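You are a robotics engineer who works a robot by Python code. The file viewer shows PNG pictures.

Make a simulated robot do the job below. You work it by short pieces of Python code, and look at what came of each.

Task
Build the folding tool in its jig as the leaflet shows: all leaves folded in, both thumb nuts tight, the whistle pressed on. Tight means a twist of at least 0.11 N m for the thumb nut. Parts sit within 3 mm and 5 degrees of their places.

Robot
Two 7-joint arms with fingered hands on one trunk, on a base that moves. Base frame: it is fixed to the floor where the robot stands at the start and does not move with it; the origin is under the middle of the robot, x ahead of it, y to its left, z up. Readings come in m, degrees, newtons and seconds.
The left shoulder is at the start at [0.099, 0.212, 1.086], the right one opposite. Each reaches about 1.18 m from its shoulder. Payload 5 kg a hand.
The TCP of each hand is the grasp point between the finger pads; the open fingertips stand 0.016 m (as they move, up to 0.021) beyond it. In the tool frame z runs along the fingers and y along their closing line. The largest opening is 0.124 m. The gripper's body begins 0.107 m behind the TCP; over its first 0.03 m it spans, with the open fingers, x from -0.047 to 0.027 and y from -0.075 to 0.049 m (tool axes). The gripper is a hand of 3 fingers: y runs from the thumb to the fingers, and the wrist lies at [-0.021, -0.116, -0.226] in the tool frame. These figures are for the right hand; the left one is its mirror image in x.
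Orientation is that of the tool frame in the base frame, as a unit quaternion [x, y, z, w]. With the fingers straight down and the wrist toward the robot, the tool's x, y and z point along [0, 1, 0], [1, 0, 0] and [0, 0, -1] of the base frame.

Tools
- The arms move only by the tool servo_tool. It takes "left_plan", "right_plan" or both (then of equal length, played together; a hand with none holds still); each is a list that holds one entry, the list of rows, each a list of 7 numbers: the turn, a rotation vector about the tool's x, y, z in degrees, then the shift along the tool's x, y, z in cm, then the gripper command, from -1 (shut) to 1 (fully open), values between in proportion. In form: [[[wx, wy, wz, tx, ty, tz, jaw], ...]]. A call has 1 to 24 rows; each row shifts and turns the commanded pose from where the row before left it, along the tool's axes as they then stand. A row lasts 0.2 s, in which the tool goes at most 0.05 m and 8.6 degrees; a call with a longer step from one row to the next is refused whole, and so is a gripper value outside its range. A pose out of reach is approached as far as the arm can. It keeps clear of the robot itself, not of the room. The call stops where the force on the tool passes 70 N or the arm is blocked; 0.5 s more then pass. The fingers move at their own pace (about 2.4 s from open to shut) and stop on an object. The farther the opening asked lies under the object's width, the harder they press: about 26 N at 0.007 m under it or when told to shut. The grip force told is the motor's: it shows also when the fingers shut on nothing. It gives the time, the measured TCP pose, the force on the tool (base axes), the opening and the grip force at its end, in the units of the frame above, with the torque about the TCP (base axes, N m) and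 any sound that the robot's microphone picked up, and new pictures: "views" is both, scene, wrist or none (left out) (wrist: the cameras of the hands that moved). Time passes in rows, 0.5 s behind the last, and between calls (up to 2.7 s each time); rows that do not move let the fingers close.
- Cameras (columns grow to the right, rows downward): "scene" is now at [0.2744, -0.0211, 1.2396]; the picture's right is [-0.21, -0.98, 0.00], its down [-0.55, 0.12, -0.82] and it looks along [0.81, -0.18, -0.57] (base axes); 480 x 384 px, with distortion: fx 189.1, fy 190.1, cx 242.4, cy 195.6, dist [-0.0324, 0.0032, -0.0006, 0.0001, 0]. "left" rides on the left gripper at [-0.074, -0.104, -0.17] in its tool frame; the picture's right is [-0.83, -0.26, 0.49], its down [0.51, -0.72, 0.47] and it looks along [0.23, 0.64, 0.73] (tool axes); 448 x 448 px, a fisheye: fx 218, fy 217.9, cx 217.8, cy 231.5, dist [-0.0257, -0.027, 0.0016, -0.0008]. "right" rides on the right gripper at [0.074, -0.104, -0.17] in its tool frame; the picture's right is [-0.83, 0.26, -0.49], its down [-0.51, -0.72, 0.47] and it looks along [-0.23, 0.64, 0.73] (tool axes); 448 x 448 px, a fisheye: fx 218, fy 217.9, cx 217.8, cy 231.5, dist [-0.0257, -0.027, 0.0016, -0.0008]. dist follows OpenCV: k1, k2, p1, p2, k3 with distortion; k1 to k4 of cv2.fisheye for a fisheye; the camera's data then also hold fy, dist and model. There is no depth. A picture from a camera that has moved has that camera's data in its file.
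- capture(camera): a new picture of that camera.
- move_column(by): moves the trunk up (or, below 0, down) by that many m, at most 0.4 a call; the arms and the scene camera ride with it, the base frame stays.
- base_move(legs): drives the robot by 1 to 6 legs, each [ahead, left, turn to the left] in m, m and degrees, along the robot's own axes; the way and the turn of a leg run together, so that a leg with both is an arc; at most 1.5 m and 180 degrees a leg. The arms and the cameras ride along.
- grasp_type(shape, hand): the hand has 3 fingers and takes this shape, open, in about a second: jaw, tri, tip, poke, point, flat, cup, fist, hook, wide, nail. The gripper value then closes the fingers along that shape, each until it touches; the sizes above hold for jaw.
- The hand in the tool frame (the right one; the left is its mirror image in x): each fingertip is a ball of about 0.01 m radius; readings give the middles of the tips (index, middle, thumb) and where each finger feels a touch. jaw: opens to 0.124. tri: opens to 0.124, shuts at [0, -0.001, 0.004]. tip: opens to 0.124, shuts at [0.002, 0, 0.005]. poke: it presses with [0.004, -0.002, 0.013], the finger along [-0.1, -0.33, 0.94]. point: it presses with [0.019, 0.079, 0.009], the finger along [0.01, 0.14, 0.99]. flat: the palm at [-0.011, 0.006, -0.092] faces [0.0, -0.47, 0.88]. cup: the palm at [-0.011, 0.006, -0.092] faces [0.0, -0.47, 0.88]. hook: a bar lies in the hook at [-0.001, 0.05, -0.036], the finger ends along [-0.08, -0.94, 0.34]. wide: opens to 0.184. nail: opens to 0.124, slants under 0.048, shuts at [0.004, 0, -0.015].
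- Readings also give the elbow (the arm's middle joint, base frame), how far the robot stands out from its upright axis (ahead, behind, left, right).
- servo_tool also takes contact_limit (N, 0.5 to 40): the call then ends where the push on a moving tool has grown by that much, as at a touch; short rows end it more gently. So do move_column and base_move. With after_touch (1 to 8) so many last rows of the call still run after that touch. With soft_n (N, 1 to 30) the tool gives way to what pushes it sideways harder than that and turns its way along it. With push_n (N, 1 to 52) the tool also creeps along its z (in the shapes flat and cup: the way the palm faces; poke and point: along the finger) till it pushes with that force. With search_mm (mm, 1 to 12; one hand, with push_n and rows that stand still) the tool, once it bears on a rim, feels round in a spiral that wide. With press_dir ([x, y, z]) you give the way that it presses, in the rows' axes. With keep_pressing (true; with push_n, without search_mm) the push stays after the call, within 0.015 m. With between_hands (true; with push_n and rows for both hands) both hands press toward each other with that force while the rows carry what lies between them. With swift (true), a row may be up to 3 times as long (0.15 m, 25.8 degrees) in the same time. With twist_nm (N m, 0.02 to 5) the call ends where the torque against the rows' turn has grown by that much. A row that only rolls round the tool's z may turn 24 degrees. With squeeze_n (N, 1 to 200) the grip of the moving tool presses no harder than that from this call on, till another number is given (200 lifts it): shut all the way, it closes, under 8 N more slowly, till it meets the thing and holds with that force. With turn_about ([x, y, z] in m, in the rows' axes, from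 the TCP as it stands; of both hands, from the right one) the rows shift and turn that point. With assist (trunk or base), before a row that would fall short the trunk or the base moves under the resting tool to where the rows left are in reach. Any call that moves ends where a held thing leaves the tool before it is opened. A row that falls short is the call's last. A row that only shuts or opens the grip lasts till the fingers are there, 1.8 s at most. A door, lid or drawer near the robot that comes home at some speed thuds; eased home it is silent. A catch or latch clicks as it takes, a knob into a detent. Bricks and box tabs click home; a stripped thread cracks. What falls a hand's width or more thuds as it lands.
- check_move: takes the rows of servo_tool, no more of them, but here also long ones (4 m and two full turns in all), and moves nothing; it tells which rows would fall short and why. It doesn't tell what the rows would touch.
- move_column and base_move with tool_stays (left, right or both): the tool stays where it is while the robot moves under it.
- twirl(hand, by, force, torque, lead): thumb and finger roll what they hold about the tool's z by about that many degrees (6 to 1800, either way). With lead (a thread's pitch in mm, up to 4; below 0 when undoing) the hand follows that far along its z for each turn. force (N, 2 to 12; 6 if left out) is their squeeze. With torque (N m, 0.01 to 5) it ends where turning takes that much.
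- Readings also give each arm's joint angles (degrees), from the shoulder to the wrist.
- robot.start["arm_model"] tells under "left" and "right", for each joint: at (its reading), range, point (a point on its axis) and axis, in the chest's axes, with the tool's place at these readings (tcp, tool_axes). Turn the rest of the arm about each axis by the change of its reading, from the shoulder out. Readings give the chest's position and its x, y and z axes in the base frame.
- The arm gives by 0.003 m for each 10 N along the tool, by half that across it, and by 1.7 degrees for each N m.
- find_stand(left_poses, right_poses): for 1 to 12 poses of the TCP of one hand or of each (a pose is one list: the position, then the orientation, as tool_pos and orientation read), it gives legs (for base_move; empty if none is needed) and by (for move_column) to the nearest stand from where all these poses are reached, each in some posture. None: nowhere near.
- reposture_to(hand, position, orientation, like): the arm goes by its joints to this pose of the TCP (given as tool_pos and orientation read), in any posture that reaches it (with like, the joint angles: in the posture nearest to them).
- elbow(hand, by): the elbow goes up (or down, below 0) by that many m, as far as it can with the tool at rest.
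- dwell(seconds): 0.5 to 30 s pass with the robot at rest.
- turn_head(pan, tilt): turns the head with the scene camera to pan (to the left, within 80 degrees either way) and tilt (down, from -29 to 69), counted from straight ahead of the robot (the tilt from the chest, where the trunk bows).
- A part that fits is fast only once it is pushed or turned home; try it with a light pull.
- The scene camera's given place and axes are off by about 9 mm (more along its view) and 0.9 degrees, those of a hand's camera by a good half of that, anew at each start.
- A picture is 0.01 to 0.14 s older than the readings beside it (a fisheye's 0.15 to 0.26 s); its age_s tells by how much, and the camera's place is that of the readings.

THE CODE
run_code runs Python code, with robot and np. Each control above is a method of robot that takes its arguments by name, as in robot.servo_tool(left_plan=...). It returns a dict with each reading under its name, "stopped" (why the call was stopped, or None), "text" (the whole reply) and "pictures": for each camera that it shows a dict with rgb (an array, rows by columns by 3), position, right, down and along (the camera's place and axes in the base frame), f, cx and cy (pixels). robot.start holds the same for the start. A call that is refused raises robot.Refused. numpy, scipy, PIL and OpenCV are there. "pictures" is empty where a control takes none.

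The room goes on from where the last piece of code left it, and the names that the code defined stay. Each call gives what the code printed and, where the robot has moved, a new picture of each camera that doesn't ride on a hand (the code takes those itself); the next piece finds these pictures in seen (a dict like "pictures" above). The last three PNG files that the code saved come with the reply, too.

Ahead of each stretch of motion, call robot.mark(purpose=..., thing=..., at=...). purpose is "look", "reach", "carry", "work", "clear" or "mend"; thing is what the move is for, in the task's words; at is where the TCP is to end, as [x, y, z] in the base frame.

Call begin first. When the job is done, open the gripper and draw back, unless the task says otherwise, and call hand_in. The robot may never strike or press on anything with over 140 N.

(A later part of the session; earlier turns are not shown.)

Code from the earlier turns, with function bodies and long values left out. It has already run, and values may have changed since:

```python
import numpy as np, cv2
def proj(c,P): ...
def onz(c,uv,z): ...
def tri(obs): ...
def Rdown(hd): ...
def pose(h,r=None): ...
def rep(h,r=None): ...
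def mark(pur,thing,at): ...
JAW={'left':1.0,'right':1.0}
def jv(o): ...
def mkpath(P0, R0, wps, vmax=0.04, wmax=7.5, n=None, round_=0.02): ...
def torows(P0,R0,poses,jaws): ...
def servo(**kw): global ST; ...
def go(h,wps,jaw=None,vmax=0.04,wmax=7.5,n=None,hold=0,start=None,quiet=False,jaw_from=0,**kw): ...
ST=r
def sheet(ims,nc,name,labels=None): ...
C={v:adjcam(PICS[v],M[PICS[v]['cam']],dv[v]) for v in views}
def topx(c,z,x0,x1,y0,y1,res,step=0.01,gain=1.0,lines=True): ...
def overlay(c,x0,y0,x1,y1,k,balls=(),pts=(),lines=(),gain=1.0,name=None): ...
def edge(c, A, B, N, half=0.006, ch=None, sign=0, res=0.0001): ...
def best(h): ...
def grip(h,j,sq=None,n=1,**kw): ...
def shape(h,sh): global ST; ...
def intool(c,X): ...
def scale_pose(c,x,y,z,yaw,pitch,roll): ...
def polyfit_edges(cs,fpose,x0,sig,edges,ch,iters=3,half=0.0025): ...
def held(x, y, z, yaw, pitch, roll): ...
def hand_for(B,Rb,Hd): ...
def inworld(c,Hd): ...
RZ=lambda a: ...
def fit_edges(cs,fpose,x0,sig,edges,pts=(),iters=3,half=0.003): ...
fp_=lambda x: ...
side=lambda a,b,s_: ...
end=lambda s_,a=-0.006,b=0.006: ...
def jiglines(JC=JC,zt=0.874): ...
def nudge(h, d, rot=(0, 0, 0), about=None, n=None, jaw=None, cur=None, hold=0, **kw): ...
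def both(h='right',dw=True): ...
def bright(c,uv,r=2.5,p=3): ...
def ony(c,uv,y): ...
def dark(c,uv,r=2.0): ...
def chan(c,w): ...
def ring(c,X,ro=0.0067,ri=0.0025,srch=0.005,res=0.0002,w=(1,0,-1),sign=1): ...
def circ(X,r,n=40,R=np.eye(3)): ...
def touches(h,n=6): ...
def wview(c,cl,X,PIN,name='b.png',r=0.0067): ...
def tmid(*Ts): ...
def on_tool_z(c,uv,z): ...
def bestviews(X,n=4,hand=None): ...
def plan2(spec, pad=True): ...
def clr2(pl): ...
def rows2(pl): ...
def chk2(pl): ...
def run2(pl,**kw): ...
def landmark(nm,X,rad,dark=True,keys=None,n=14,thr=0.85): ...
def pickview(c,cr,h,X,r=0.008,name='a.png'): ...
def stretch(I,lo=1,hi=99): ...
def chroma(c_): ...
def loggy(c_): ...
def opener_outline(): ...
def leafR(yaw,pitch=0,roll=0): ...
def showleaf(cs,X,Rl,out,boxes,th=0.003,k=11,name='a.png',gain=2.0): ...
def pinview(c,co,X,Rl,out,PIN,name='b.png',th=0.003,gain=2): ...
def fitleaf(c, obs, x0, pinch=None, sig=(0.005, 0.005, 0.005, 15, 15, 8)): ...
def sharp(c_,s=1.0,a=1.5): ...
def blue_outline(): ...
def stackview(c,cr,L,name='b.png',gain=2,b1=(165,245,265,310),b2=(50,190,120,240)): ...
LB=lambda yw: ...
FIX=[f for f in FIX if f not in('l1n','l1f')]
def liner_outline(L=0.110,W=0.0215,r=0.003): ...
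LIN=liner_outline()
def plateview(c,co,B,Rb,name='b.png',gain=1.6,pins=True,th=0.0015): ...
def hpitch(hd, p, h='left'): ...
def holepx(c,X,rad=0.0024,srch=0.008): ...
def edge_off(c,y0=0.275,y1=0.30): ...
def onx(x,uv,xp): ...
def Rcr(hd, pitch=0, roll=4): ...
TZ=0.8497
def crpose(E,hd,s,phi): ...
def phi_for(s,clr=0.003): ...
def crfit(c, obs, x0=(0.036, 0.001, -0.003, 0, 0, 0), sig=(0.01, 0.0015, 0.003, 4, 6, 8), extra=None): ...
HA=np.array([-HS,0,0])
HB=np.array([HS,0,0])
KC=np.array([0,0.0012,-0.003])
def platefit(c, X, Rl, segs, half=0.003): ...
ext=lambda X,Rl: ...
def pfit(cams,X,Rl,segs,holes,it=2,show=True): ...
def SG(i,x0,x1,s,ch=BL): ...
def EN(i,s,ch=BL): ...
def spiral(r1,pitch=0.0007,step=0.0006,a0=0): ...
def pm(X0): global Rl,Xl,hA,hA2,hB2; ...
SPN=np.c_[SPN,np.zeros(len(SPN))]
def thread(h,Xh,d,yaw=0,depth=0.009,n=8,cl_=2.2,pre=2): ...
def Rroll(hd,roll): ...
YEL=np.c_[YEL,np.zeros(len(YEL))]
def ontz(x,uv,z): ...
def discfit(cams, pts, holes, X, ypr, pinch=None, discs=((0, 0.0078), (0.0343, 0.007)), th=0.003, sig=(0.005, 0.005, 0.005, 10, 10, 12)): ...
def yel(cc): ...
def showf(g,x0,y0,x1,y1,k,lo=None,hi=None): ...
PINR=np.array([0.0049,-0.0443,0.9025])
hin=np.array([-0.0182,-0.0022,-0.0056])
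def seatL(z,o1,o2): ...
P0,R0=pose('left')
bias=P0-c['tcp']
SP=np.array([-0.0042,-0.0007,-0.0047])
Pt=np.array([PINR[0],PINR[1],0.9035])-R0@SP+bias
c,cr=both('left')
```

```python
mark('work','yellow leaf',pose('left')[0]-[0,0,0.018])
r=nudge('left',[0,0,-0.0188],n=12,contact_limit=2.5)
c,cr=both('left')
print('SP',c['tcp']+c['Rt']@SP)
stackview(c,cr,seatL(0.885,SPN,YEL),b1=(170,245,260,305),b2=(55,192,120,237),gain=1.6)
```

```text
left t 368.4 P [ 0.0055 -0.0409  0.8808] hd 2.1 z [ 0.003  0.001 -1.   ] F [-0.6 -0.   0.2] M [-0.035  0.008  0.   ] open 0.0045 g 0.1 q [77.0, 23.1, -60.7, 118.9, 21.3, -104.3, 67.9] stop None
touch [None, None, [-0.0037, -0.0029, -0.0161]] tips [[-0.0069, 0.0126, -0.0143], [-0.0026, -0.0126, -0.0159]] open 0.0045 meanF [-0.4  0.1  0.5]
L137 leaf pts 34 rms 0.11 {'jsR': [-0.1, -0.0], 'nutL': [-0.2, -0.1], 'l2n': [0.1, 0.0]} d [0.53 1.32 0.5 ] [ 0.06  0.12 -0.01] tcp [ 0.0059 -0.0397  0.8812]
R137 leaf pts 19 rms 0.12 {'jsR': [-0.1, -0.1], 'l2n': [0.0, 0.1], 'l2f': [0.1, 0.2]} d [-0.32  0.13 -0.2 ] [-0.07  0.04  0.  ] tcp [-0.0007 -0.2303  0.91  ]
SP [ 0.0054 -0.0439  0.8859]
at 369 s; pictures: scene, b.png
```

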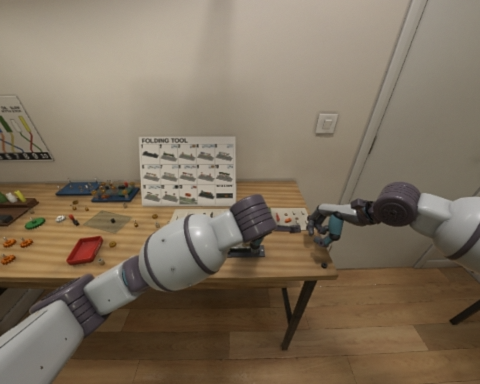

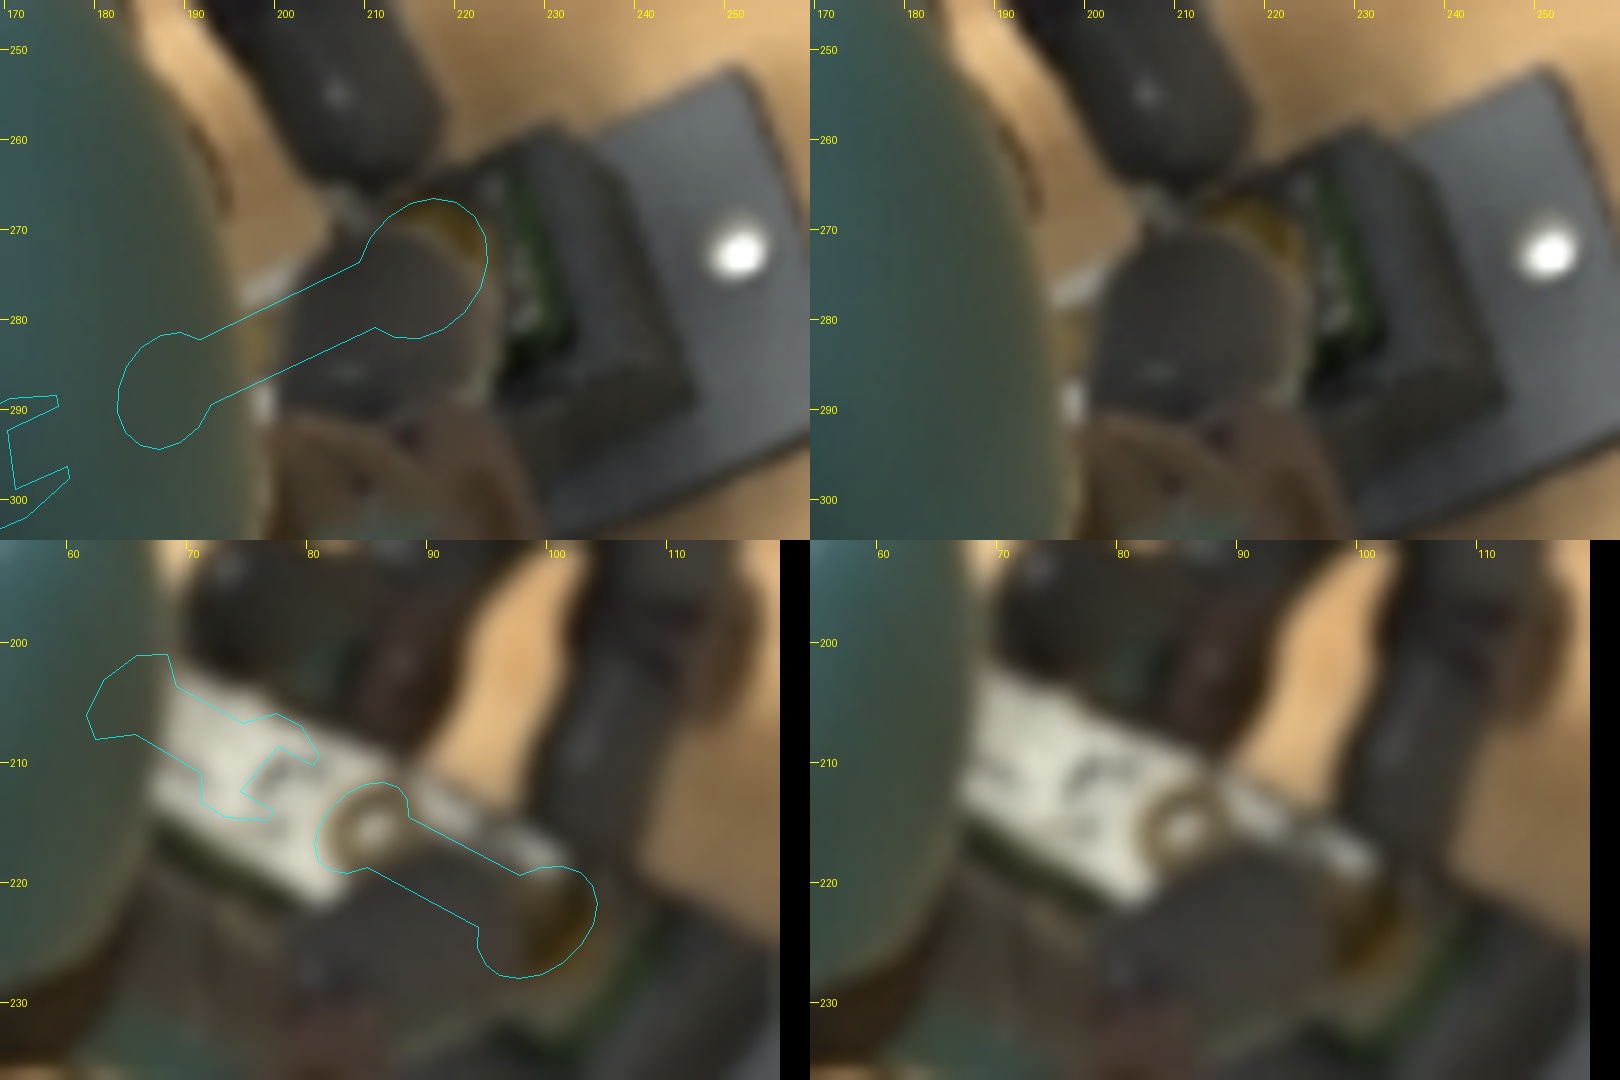

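```python
for k in['L114','L115','L85']:
    x=C[k];print(k,[edge(x,[0.129,0.223,0.8628],[0.129,0.228,0.8628],[1,0,0],half=0.004)],[edge(x,[0.199,0.223,0.8628],[0.199,0.228,0.8628],[1,0,0],half=0.004)])
print(holepx(C['L82'],[0.1196,0.2255,0.864]),onz(C['L82'],holepx(C['L82'],[0.1196,0.2255,0.864])[0],0.864))
ims=[topx(C['L114'],0.8628,0.11,0.22,0.205,0.245,0.00013),topx(C['L126'],0.8628,0.10,0.21,-0.06,-0.01,0.00013),topx(C['R137'],0.8628,0.10,0.23,-0.07,-0.0,0.00015)]
sheet(ims,3,'a.png')
u=proj(C['L126'],[0.026,-0.037,0.853]).astype(int);print(u)
overlay(C['L126'],u[0]-60,u[1]-60,u[0]+50,u[1]+60,8,lines=[[[0.026,-0.078,z],[0.026,0.078,z]] for z in(0.8497,0.856)],gain=1.5).save('b.png')
```

```text
L114 [(np.float64(0.0003999999999999924), np.float32(36.427177))] [(np.float64(0.00019999999999999272), np.float32(3.2919755))]
L115 [(np.float64(0.0003999999999999924), np.float32(44.90746))] [(np.float64(0.0006999999999999923), np.float32(4.2197547))]
L85 [(np.float64(0.0022999999999999896), np.float32(7.724022))] [(np.float64(0.0007999999999999917), np.float32(3.0941792))]
(array([258.1758, 259.5212]), np.float32(0.99092865)) [0.1192 0.2245 0.864 ]
[321 184]
at 369 s; pictures: a.png, b.png
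```

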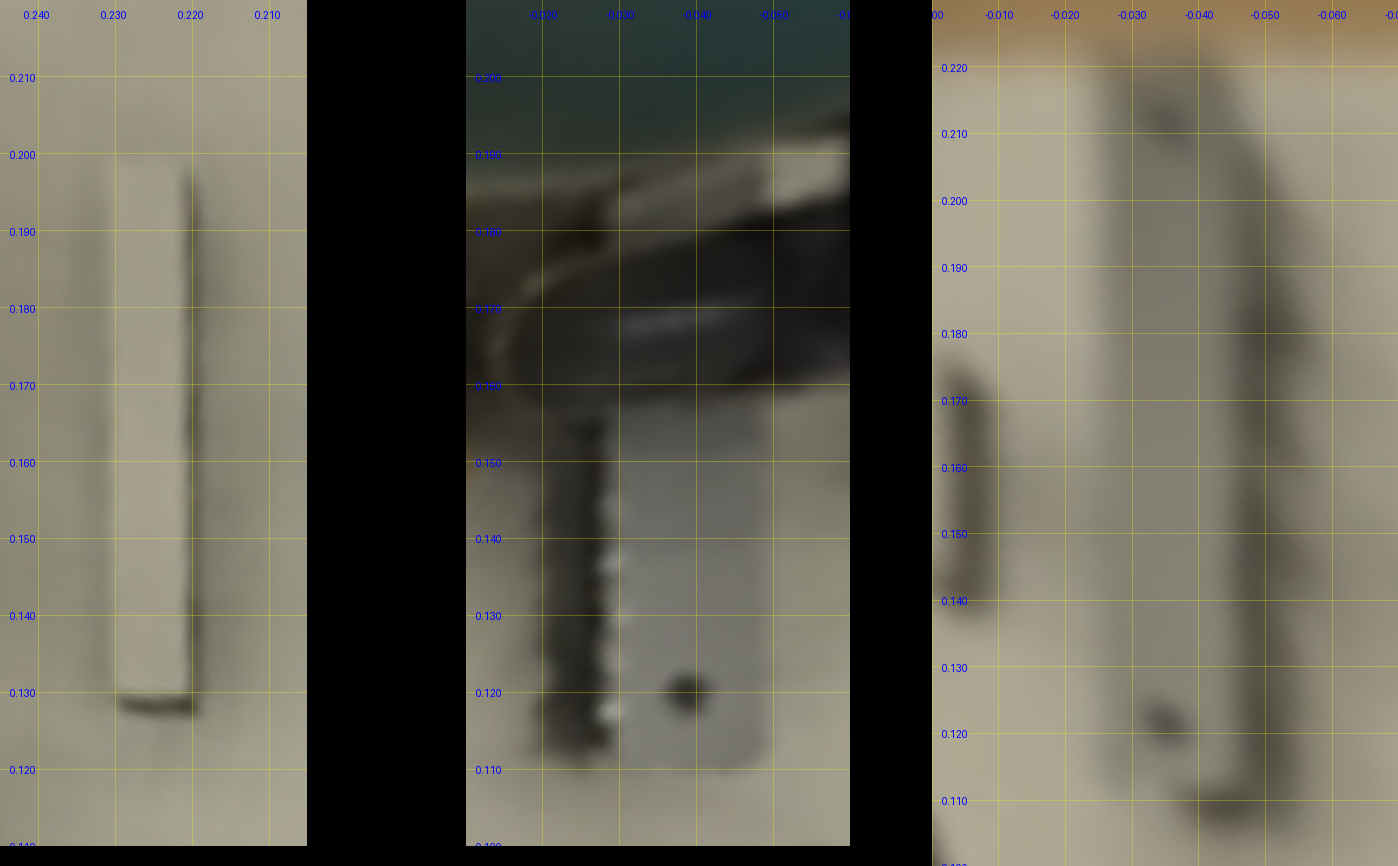

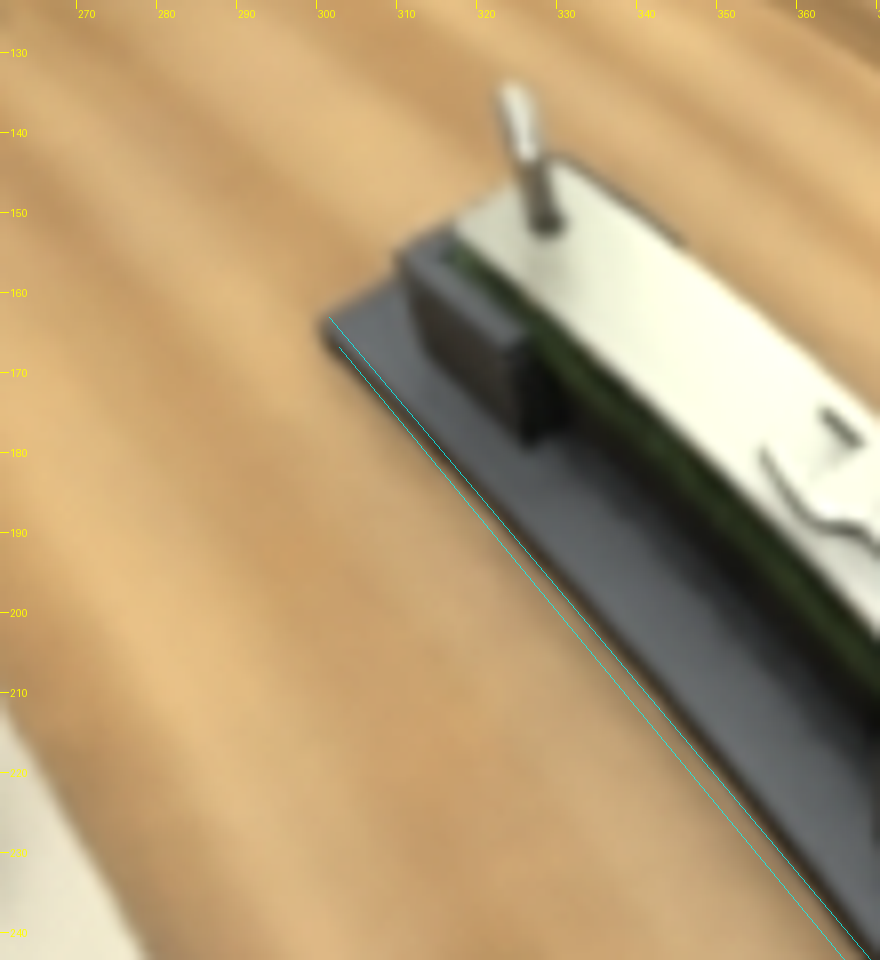

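```python
P0,R0=pose('left')
Rj=Rdown(-90);Pj=np.array([0.2015,-0.0369+0.0007,0.8714])
w1=[(P0+[0,0,0.028],R0),(np.array([0.08,-0.038,0.92]),Rdown(-40)),(np.array([0.185,-0.036,0.915]),Rj)]
w2=[(Pj+[-0.003,0,0.025],Rj),(Pj+[-0.001,0,0.013],Rj)]
w3=[(Pj,Rj),(np.array([0.163,-0.036,0.872]),Rj),(np.array([0.126,-0.036,0.877]),Rcr(-90,-16,4)),(np.array([0.072,-0.036,0.877]),Rcr(-90,-30,4))]
pl=plan2({'left':dict(wps=w1+w2+w3,vmax=0.045,wmax=8.4)});chk2(pl)
```

```text
rows 20 arm-arm 0.066 at 0 leaflet L/R [0.051 9.   ] end q {'left': [83.0, 37.0, -64.0, 110.0, 60.0, -52.0, -36.0], 'right': [78.0, 70.0, -58.0, 119.0, 73.0, -52.0, 48.0]}
every row is in reach
at 369 s; pictures: scene
```

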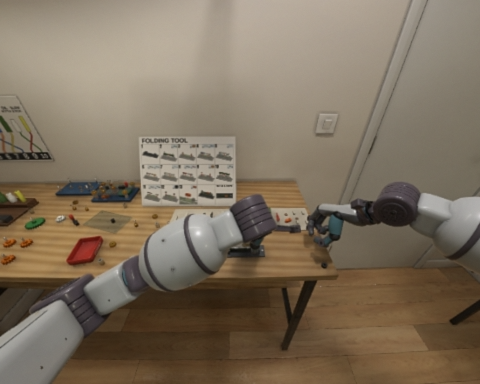

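```python
mark('clear','yellow leaf',w1[0][0])
grip('left',jv(0.013))
mark('reach','second steel liner',Pj)
go('left',w1,vmax=0.035)
shape('left','jaw')
go('left',w2,jaw=jv(0.025),vmax=0.02,n=9)
c,cr=both('left')
sheet([topx(c,0.8638,0.10,0.24,-0.075,0.01,0.00017,gain=1.2),overlay(cr,55,185,125,240,12,gain=1.2,lines=seatL(0.885,SPN,YEL))],2,'a.png')
hp=holepx(c,[0.1196,-0.0369,0.8638]);print(onz(c,hp[0],0.8638),ST['left_fingertips'])
```

```text
left t 369.7 P [ 0.0055 -0.0408  0.8808] hd 2.1 z [ 0.003  0.001 -1.   ] F [ 0.1 -0.2 -0.1] M [0.019 0.007 0.04 ] open 0.0117 g 0.1 q [77.0, 23.1, -60.7, 118.9, 21.2, -104.3, 67.9] stop None
   tips [[-0.0054, 0.017, -0.0142], [0.0129, -0.004, -0.0568], [-0.0035, -0.0175, -0.0171]] []
left t 373.3 P [ 0.1834 -0.036   0.9149] hd -89.9 z [-0.002  0.002 -1.   ] F [-0.6  0.1 -1.2] M [ 0.006  0.013 -0.01 ] open 0.0117 g 0.1 q [93.5, 18.6, -55.6, 70.4, 86.0, -79.5, -48.3] stop None
   err mm [-1.6  0.  -0.1] deg [0.09 0.13 0.07] rows 16
jaw 0.1176 [[-0.0083, 0.0693, 0.005], [0.0164, 0.0675, 0.0055], [-0.0015, -0.07, 0.0028]]
left t 376.5 P [ 0.2023 -0.0366  0.8854] hd -89.9 z [ 0.002  0.002 -1.   ] F [-0.6  0.3 -0.1] M [-0.011 -0.026  0.03 ] open 0.0241 g 0.0 q [92.8, 16.7, -55.7, 65.2, 85.3, -78.2, -52.3] stop None
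   err mm [ 1.8 -0.4  1. ] deg [ 0.13 -0.09  0.07] rows 9
touch None tips [[-0.0085, 0.0219, 0.0053], [0.0002, -0.0237, 0.0044]] open 0.0242 meanF [-0.1 -0.2 -0.5]
L138 leaf pts 2 rms 0.08 {'l2n': [-0.0, 0.0]} d [ 1.35 -0.22  0.1 ] [-0.   -0.02 -0.04] tcp [ 0.2036 -0.0375  0.8846]
R138 leaf pts 6 rms 0.11 {'jsR': [-0.0, 0.0], 'l2n': [-0.0, 0.0]} d [-0.33  0.04 -0.2 ] [-0.06  0.03  0.02] tcp [-0.0007 -0.2304  0.9099]
[ 0.1195 -0.0374  0.8638] [[-0.0085, 0.0219, 0.0053], [0.0159, 0.0215, 0.0049], [0.0002, -0.0237, 0.0044]]
at 377 s; pictures: scene, a.png
```

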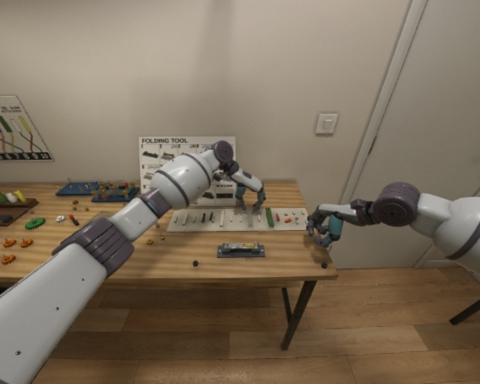

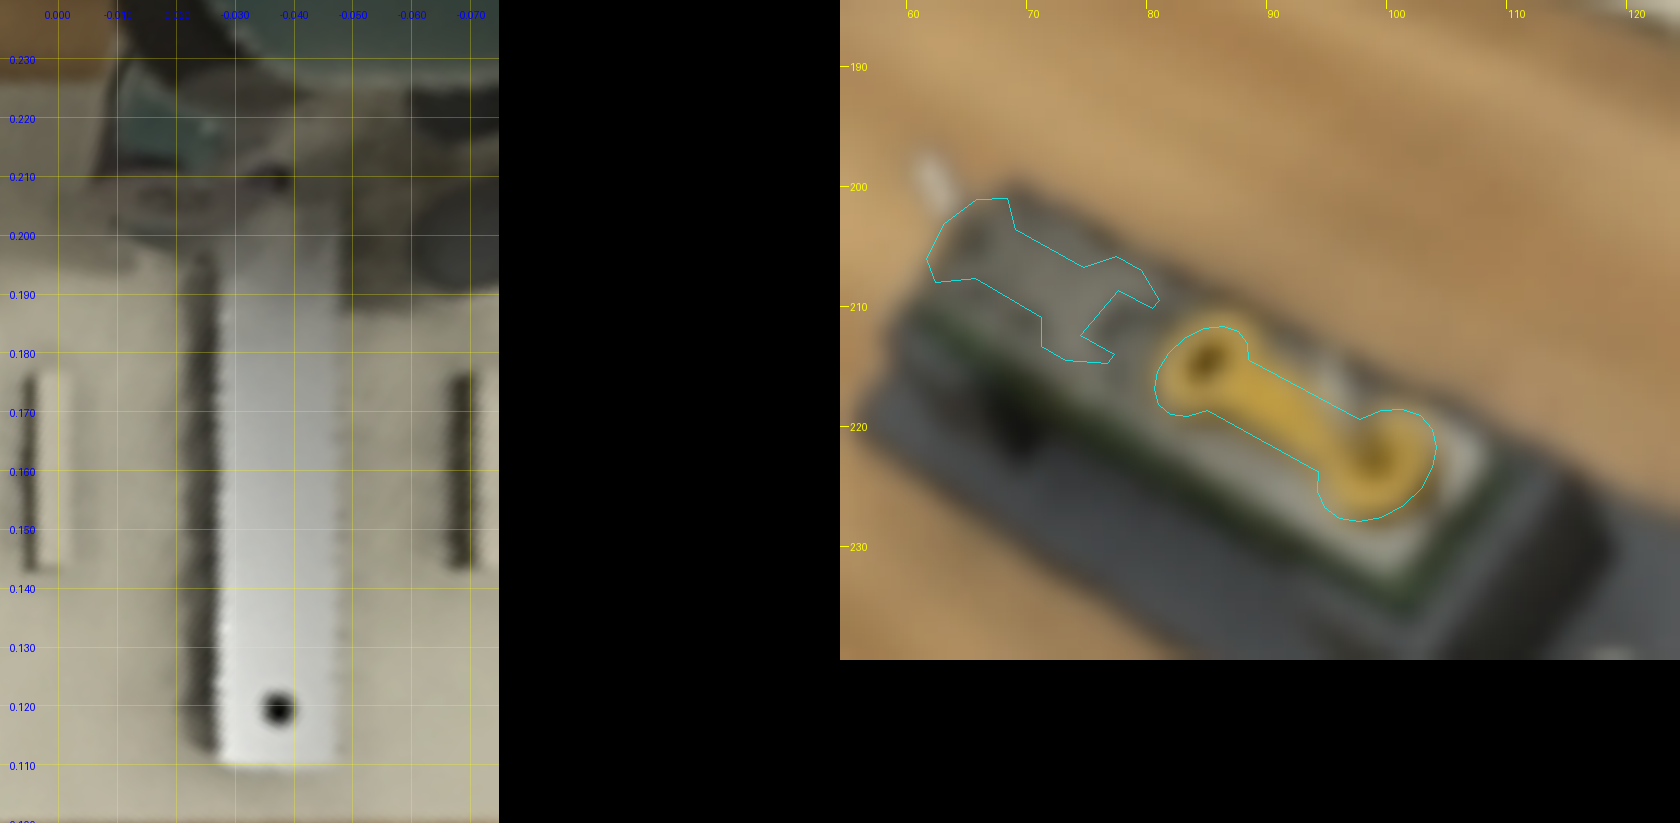

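```python
P0,R0=pose('left')
d=np.array([-0.003,0.0001,0.8712-c['tcp'][2]])
r=go('left',[(P0+[d[0],d[1],-0.004],R0),(P0+d,R0)],n=6,contact_limit=1.8)
c,cr=both('left')
topx(c,0.8638,0.10,0.24,-0.075,0.01,0.00017,gain=1.4).save('a.png')
```

```text
left t 378.6 P [ 0.1978 -0.0345  0.8719] hd -89.9 z [ 0.002  0.002 -1.   ] F [-0.4  0.8  0.8] M [0.024 0.02  0.02 ] open 0.0242 g 0.0 q [91.8, 17.0, -55.8, 65.7, 84.9, -77.6, -52.5] stop None
   err mm [-1.5  2.1 -0.2] deg [ 0. -0.  0.] rows 6
touch None tips [[-0.0085, 0.0219, 0.0053], [0.0002, -0.0237, 0.0044]] open 0.0242 meanF [-0.1 -0.2 -0.1]
L139 leaf pts 1 rms 0.14 {'l2n': [-0.1, -0.1], 'l2f': [-0.0, 0.2]} d [ 1.97 -0.46  0.29] [0.04 0.06 0.02] tcp [ 0.2002 -0.0363  0.8722]
R139 leaf pts 6 rms 0.14 {'jsR': [-0.0, 0.0], 'l2n': [-0.1, -0.0]} d [-0.44  0.01 -0.2 ] [-0.05  0.02  0.02] tcp [-0.0007 -0.2304  0.9099]
at 379 s; pictures: scene, a.png
```

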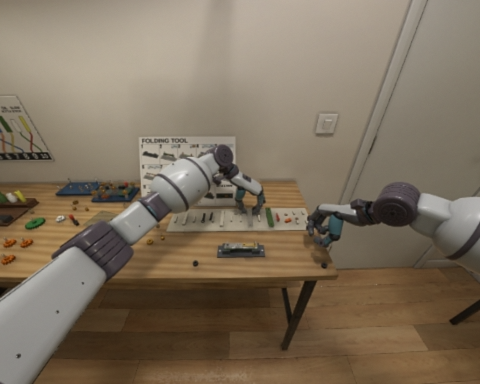

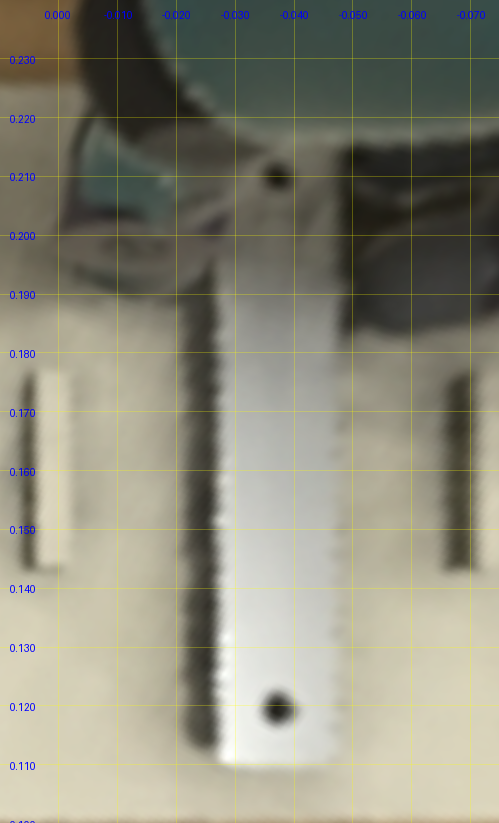

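```python
r=nudge('left',[0,-0.0008,-0.0007],n=1)
r=grip('left',jv(0.013),1.5)
c,cr=both('left')
topx(c,0.8638,0.10,0.24,-0.075,0.01,0.00017,gain=1.4).save('a.png');print(ST['left_gripper_force'])
```

```text
left t 379.5 P [ 0.199  -0.0372  0.8709] hd -89.9 z [ 0.002  0.002 -1.   ] F [0.7 0.2 1.3] M [-0.039  0.017 -0.03 ] open 0.0242 g 0.0 q [91.8, 16.9, -55.8, 65.6, 84.9, -77.6, -52.5] stop None
left t 380.6 P [ 0.1989 -0.0374  0.8705] hd -89.9 z [ 0.  0. -1.] F [-0.3  0.1  2. ] M [-0.002 -0.022 -0.02 ] open 0.0181 g 1.4 q [91.8, 16.9, -55.8, 65.6, 84.9, -77.5, -52.5] stop None
   tips [[-0.0085, 0.018, 0.005], [0.0157, 0.0166, 0.005], [-0.0003, -0.0196, 0.0034]] ['left_touch: [[-0.0102, 0.0113, 0.0086], [0.0166, 0.0082, 0.0068], [-0.0007, -0.0148, 0.0093]]']
touch [[-0.0092, 0.0113, 0.0085], [0.0154, 0.0091, 0.007], [-0.0006, -0.0138, 0.009]] tips [[-0.0085, 0.018, 0.005], [-0.0003, -0.0196, 0.0034]] open 0.0174 meanF [ 0.1 -0.9  2. ]
L140 leaf pts 1 rms 0.08 {'l2n': [-0.0, 0.0]} d [ 1.32 -0.17  0.57] [ 0.05 -0.02 -0.05] tcp [ 0.1998 -0.0376  0.8714]
R140 leaf pts 6 rms 0.12 {'jsR': [-0.0, -0.1], 'l2n': [-0.1, 0.1]} d [-0.37  0.22 -0.2 ] [-0.05  0.04  0.01] tcp [-0.0008 -0.2302  0.91  ]
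1.6
at 381 s; pictures: scene, a.png
```

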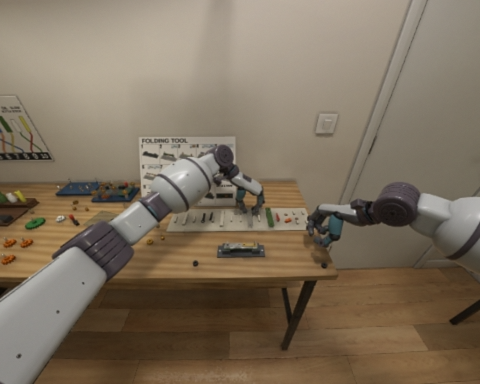

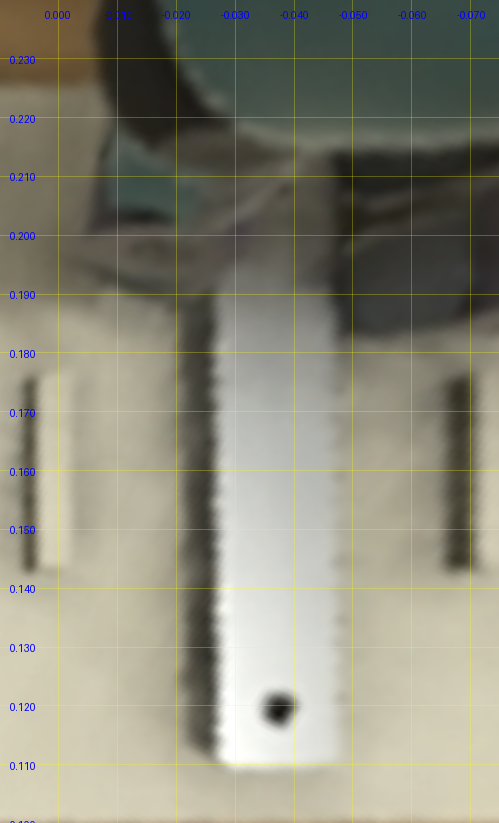

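```python
FIX[:]=[k for k in FIX if k not in('l2n','l2f')]
P0,R0=pose('left')
mark('work','second steel liner',P0+[-0.038,0,0.001])
r=go('left',[(P0+[-0.002,0,0.001],R0),(P0+[-0.038,0,0.001],R0)],n=8)
c,cr=both('left')
topx(c,0.8638,0.05,0.20,-0.075,0.01,0.00017,gain=1.3).save('a.png')
hp=holepx(c,[0.0816,-0.0369,0.8638]);print(onz(c,hp[0],0.8638))
```

```text
left t 383.0 P [ 0.161 -0.037  0.872] hd -89.9 z [ 0.002  0.    -1.   ] F [1.1 0.1 0.8] M [ 0.019  0.007 -0.04 ] open 0.0174 g 1.6 q [89.6, 20.5, -56.7, 74.7, 84.4, -76.6, -47.3] stop None
   err mm [0.1 0.4 0.4] deg [-0.11 -0.02 -0.  ] rows 8
touch [[-0.0081, 0.0085, 0.0056], [0.0158, 0.0087, 0.0064], [-0.0003, -0.0119, 0.0081]] tips [[-0.0085, 0.018, 0.005], [-0.0003, -0.0196, 0.0034]] open 0.0174 meanF [ 0.4 -0.1  0.4]
L141 leaf pts 2 rms 0.04 {'jsL': [0.0, 0.0]} d [ 0.25  0.12 -0.07] [ 0.02 -0.02 -0.12] tcp [ 0.1613 -0.0374  0.8724]
R141 leaf pts 6 rms 0.13 {'jsR': [-0.0, 0.0]} d [-0.3   0.02 -0.23] [-0.04  0.05  0.04] tcp [-0.0007 -0.2304  0.91  ]
[ 0.084  -0.0375  0.8638]
at 384 s; pictures: scene, a.png
```

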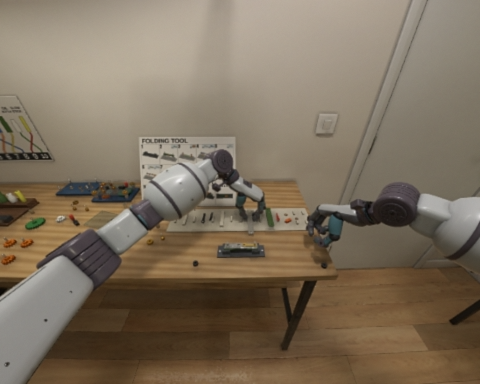

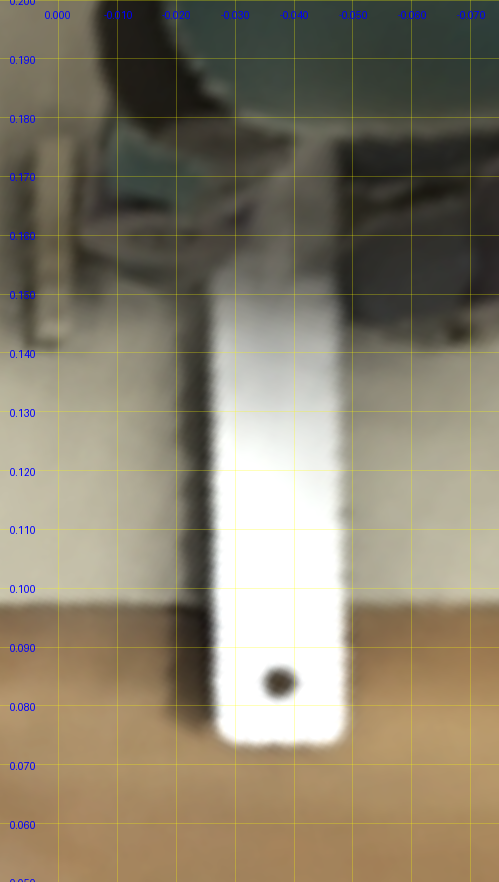

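```python
P0,R0=pose('left');P1=P0+[-0.0035,0,0]
ps=mkpath(P0,R0,[(P1,R0)],n=3)+[(P1,R0)]*3
JAW['left']=jv(0.0245)
r=servo(left_plan=[torows(P0,R0,ps,[jv(0.013)]*5+[JAW['left']])]);rep('left')
c,cr=both('left')
u=proj(cr,c['tcp']).astype(int)
sheet([overlay(c,190,205,320,305,7,gain=1.2),overlay(cr,u[0]-60,u[1]-35,u[0]+30,u[1]+45,10,gain=1.2)],2,'a.png')
```

```text
left t 385.7 P [ 0.1563 -0.0369  0.8717] hd -89.9 z [ 0.002  0.002 -1.   ] F [-0.2 -0.2 -1. ] M [ 0.013 -0.006  0.02 ] open 0.0235 g 0.1 q [89.4, 20.7, -56.6, 75.3, 84.4, -76.7, -47.0] stop None
touch None tips [[-0.0085, 0.0222, 0.0043], [0.0003, -0.0233, 0.0043]] open 0.024 meanF [-0.1 -0.  -0.2]
L142 leaf pts 2 rms 0.06 {'jsL': [-0.1, 0.0]} d [ 1.6  -0.05  0.39] [ 0.03 -0.11 -0.11] tcp [ 0.1585 -0.0377  0.8725]
R142 leaf pts 6 rms 0.12 {'jsR': [-0.0, -0.0]} d [-0.11  0.19 -0.16] [-0.03  0.06  0.04] tcp [-0.0004 -0.2302  0.91  ]
at 386 s; pictures: scene, a.png
```

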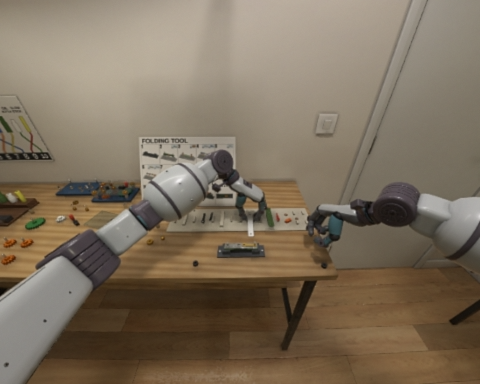

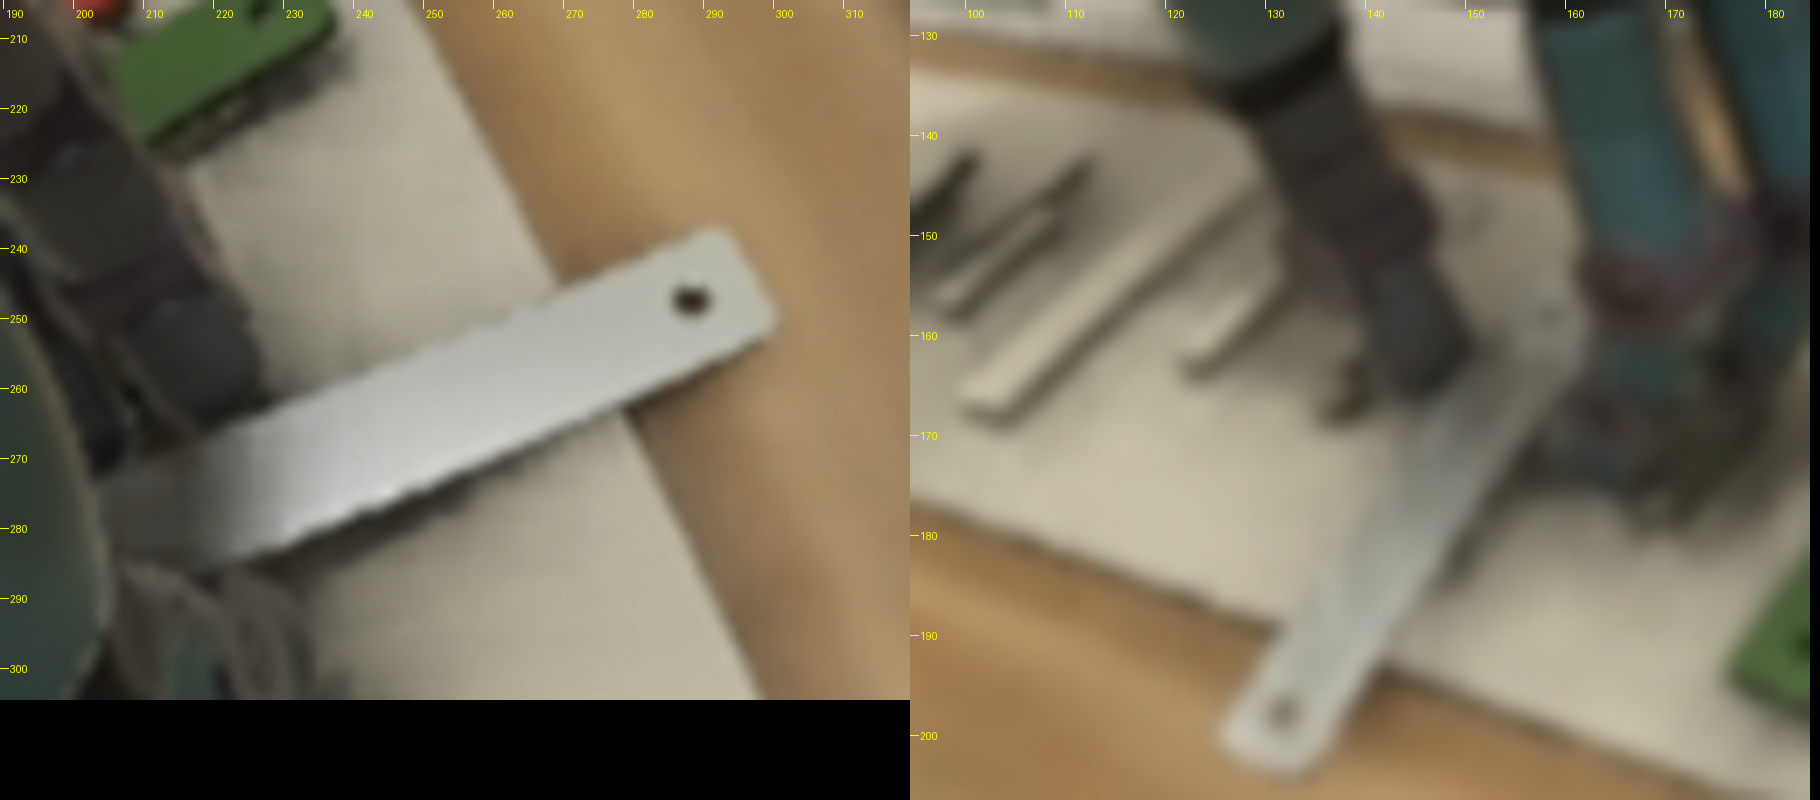

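```python
hA=holepx(c,onz(c,(288.1,247.5),0.853),srch=0.003);hA2=holepx(cr,onz(cr,(131.8,197.7),0.853),srch=0.003);print(hA,hA2,tri([(c,hA[0]),(cr,hA2[0])]))
X0=np.array([0.1275,-0.037,0.863]);R00=leafR(0,-13,0)
sg=[SG(0,-0.050,-0.036,-1),SG(0,-0.02,0.0,-1,None),SG(0,0.018,0.04,-1,None),SG(0,-0.050,-0.036,1,None),SG(0,-0.025,-0.005,1,None),SG(0,0.0,0.018,1,None),EN(0,-1),
    SG(1,-0.050,-0.036,-1),SG(1,-0.050,-0.036,1),SG(1,0.0,0.03,-1,None),EN(1,-1)]
Xl,Rl=pfit([c,cr],X0,R00,sg,[(0,HA,hA[0],0.3),(1,HA,hA2[0],0.3),(1,HB,np.array([158.3,157.7]),0.6)],it=2)
print('ends',Xl+Rl@[-0.055,0,0],Xl+Rl@[0.055,0,0],'in tool',[(intool(c,Xl+Rl@[s,0,0])*1000).round(1) for s in(0.023,0.032,0.048,0.055)])
showleaf([c,cr],Xl,Rl,LIN,[(190,225,310,300),(110,145,180,210)],th=0.0002,k=8,gain=1.2)
```

```text
(array([288.2951, 247.5906]), np.float32(0.97342885)) (array([131.9536, 197.7524]), np.float32(0.9221396)) (array([ 0.0827, -0.0364,  0.8544]), [array([-0.5,  0. ]), array([-0.2,  0.2])])
X [126.3 -36.3 864.3] ypr [  0.3 -13.5   6.2] grow [ 0.28 -0.54] sd [0.28 0.23 0.4 ] [2.5 0.5 0.4] res [-0.3 -1.   1.1  0.2  0.2 -0.6 -0.5  0.1  0.7  0.3  1.1 -0.8  0.2 -0.7  1.9  0.6  0.3]
hole-pin [ 77.55   7.83 -48.68]
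hole-pin [165.06 -82.25 -27.64]
ends [ 0.0728 -0.0365  0.8515] [ 0.1798 -0.036   0.8772] in tool [array([-9.8, -1.5,  2.8]), array([-1.1, -1.6,  0.7]), array([14.5, -1.6, -3. ]), array([21.3, -1.7, -4.6])]
at 386 s; pictures: a.png
```

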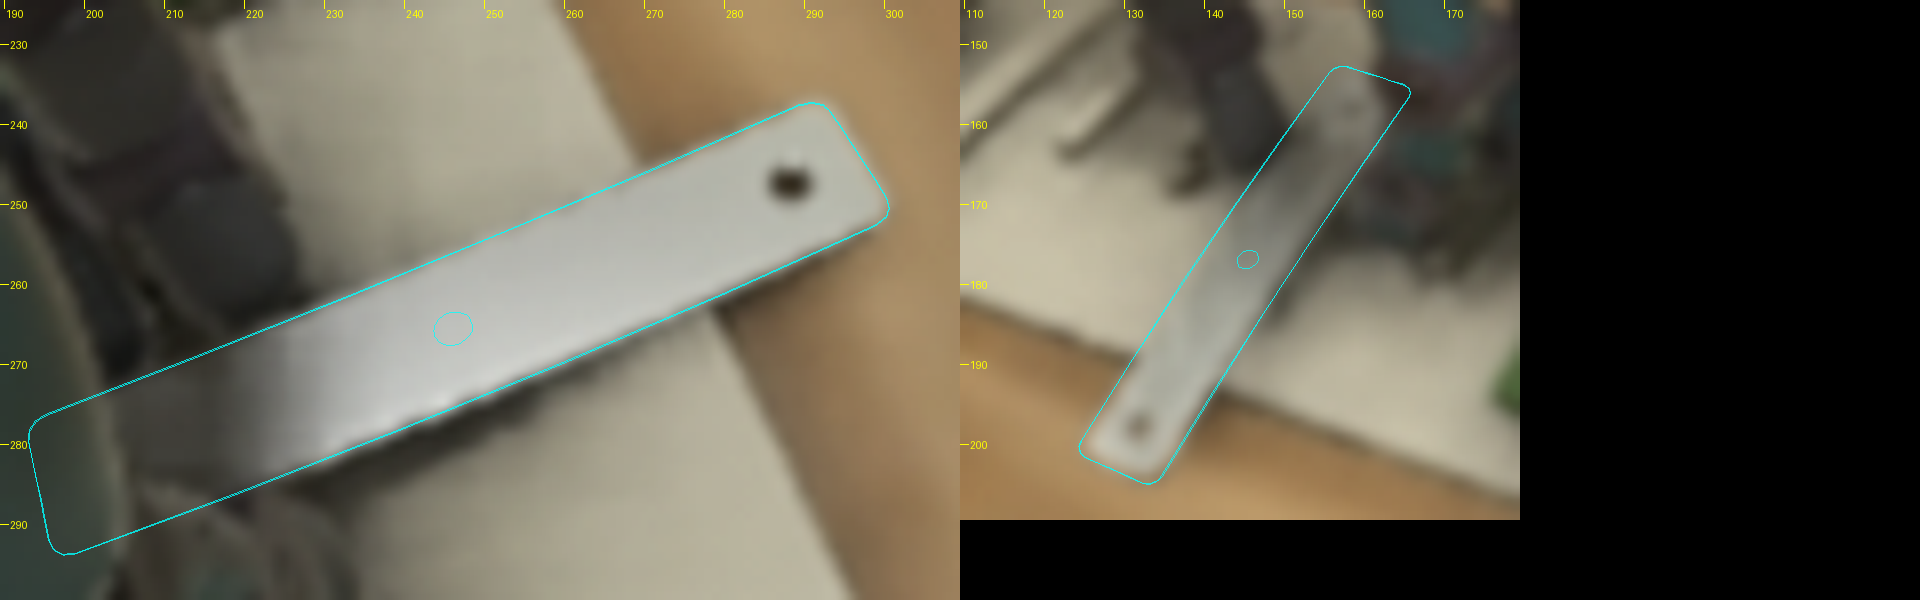

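```python
mark('reach','second steel liner',pose('left')[0]+[0.002,0.001,-0.001])
r=nudge('left',[0.0018,0.001,-0.0012],n=2)
r=grip('left',jv(0.013),1.5)
c,cr=both('left')
u=proj(cr,c['tcp']).astype(int)
sheet([overlay(c,190,205,320,305,7,gain=1.2),overlay(cr,u[0]-60,u[1]-35,u[0]+30,u[1]+45,10,gain=1.2)],2,'a.png');print(ST['left_gripper_force'],ST['left_fingertips'])
```

```text
left t 386.7 P [ 0.1586 -0.0363  0.8726] hd -89.9 z [ 0.002  0.002 -1.   ] F [ 0.3 -0.5  0.2] M [-0.009 -0.004 -0.01 ] open 0.0245 g 0.1 q [89.4, 20.6, -56.6, 75.0, 84.4, -76.6, -47.1] stop None
left t 387.4 P [ 0.1585 -0.0363  0.8727] hd -89.9 z [ 0.002  0.002 -1.   ] F [ 0.1 -0.5  0.7] M [0.032 0.002 0.   ] open 0.0164 g 1.5 q [89.5, 20.6, -56.7, 75.0, 84.3, -76.7, -47.1] stop None
   tips [[-0.0074, 0.0182, 0.0054], [0.0162, 0.0178, 0.0051], [0.0004, -0.0201, 0.0037]] ['left_touch: [[-0.0081, 0.0101, 0.0038], -, [-0.0036, -0.0177, 0.0105]]']
touch [[-0.0105, 0.0157, 0.0096], [0.014, 0.0109, -0.0018], [-0.0005, -0.0104, 0.0014]] tips [[-0.0084, 0.0176, 0.0055], [-0.0001, -0.0183, 0.0026]] open 0.0155 meanF [-0.1  0.   1. ]
L143 leaf pts 2 rms 0.05 {'jsL': [-0.0, 0.0]} d [ 0.69 -0.51  0.1 ] [ 0.03 -0.06 -0.1 ] tcp [ 0.1595 -0.0379  0.8721]
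R143 leaf pts 6 rms 0.12 {'jsR': [-0.0, 0.0]} d [-0.37  0.02 -0.22] [-0.03  0.05  0.04] tcp [-0.0008 -0.2304  0.91  ]
1.2 [[-0.0084, 0.0176, 0.0055], [0.0156, 0.0166, 0.0055], [-0.0001, -0.0183, 0.0026]]
at 388 s; pictures: scene, a.png
```

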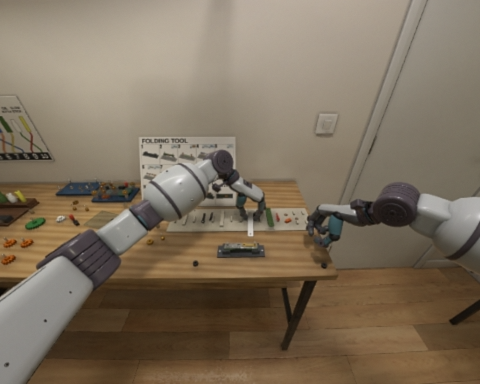

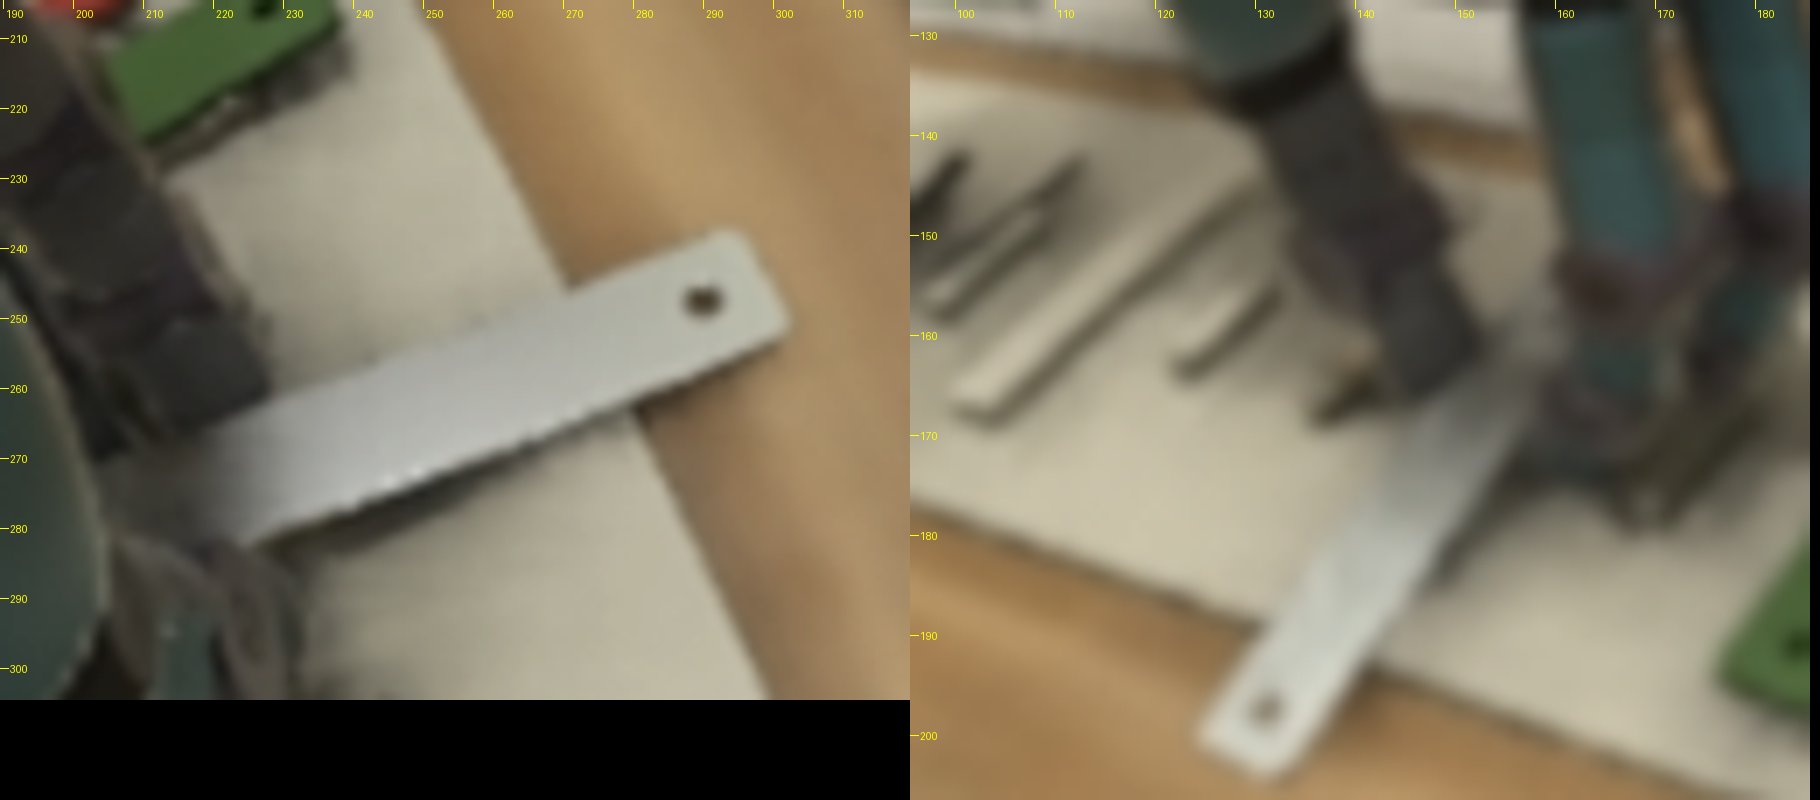

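```python
NAILS=np.array([[-14.5,19,15.8],[-3,19,15.7],[10,18,15.5],[21,18,15.5],[-4,-21,14],[4,-22,15.5]])/1000.
BALLS=[(np.array([-9,17.5,5])/1000.,0.0085),(np.array([15.7,17,5])/1000.,0.0085),(np.array([0,-17.8,3.5])/1000.,0.010)]
def hmap(x): return 0.8548 if x>0.094 else 0.8497
def cr2(E,s,phi):
    R=Rcr(-90,-phi,4);K=np.array(E)+R[:,0]*s;return K-R@KC,R
def clear2(P_,R_):
    o=[(P_+R_@n)[2]-hmap((P_+R_@n)[0]) for n in NAILS]+[(P_+R_@b)[2]-r_-hmap((P_+R_@b)[0]+0.005) for b,r_ in BALLS];return min(o)
def fphi(E,s,clr=0.003):
    for ph in np.arange(10,45,0.1):
        if clear2(*cr2(E,s,ph))>=clr: return ph
P0,R0=pose('left');bias=np.array([-0.0012,0.0005,0.0]);print(P0-c['tcp'])
yE=-0.0366
seq=[([0.0728,yE,TZ],0.089),([0.05,yE,TZ],0.089),([0.027,yE,TZ],0.089),([0.0265,yE,TZ],0.078),([0.0265,yE,TZ],0.068),([0.0265,yE,TZ],0.06),([0.0265,yE,TZ],0.0545)]
wp=[]
for E,s in seq:
    ph=fphi(E,s);p,R=cr2(E,s,ph);wp.append((p,R));print(E,s,round(ph,1),p.round(4))
```

```text
[-0.001   0.0013  0.0006]
[0.0728, -0.0366, 0.8497] 0.089 19.4 [ 0.1578 -0.0356  0.8764]
[0.05, -0.0366, 0.8497] 0.089 19.4 [ 0.135  -0.0356  0.8764]
[0.027, -0.0366, 0.8497] 0.089 19.4 [ 0.112  -0.0356  0.8764]
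[0.0265, -0.0366, 0.8497] 0.078 20.2 [ 0.1008 -0.0356  0.8737]
[0.0265, -0.0366, 0.8497] 0.068 21.9 [ 0.0907 -0.0356  0.8722]
[0.0265, -0.0366, 0.8497] 0.06 24.6 [ 0.0823 -0.0356  0.8719]
[0.0265, -0.0366, 0.8497] 0.0545 27.6 [ 0.0762 -0.0356  0.8722]
at 388 s; pictures: none, as the robot has not moved
```

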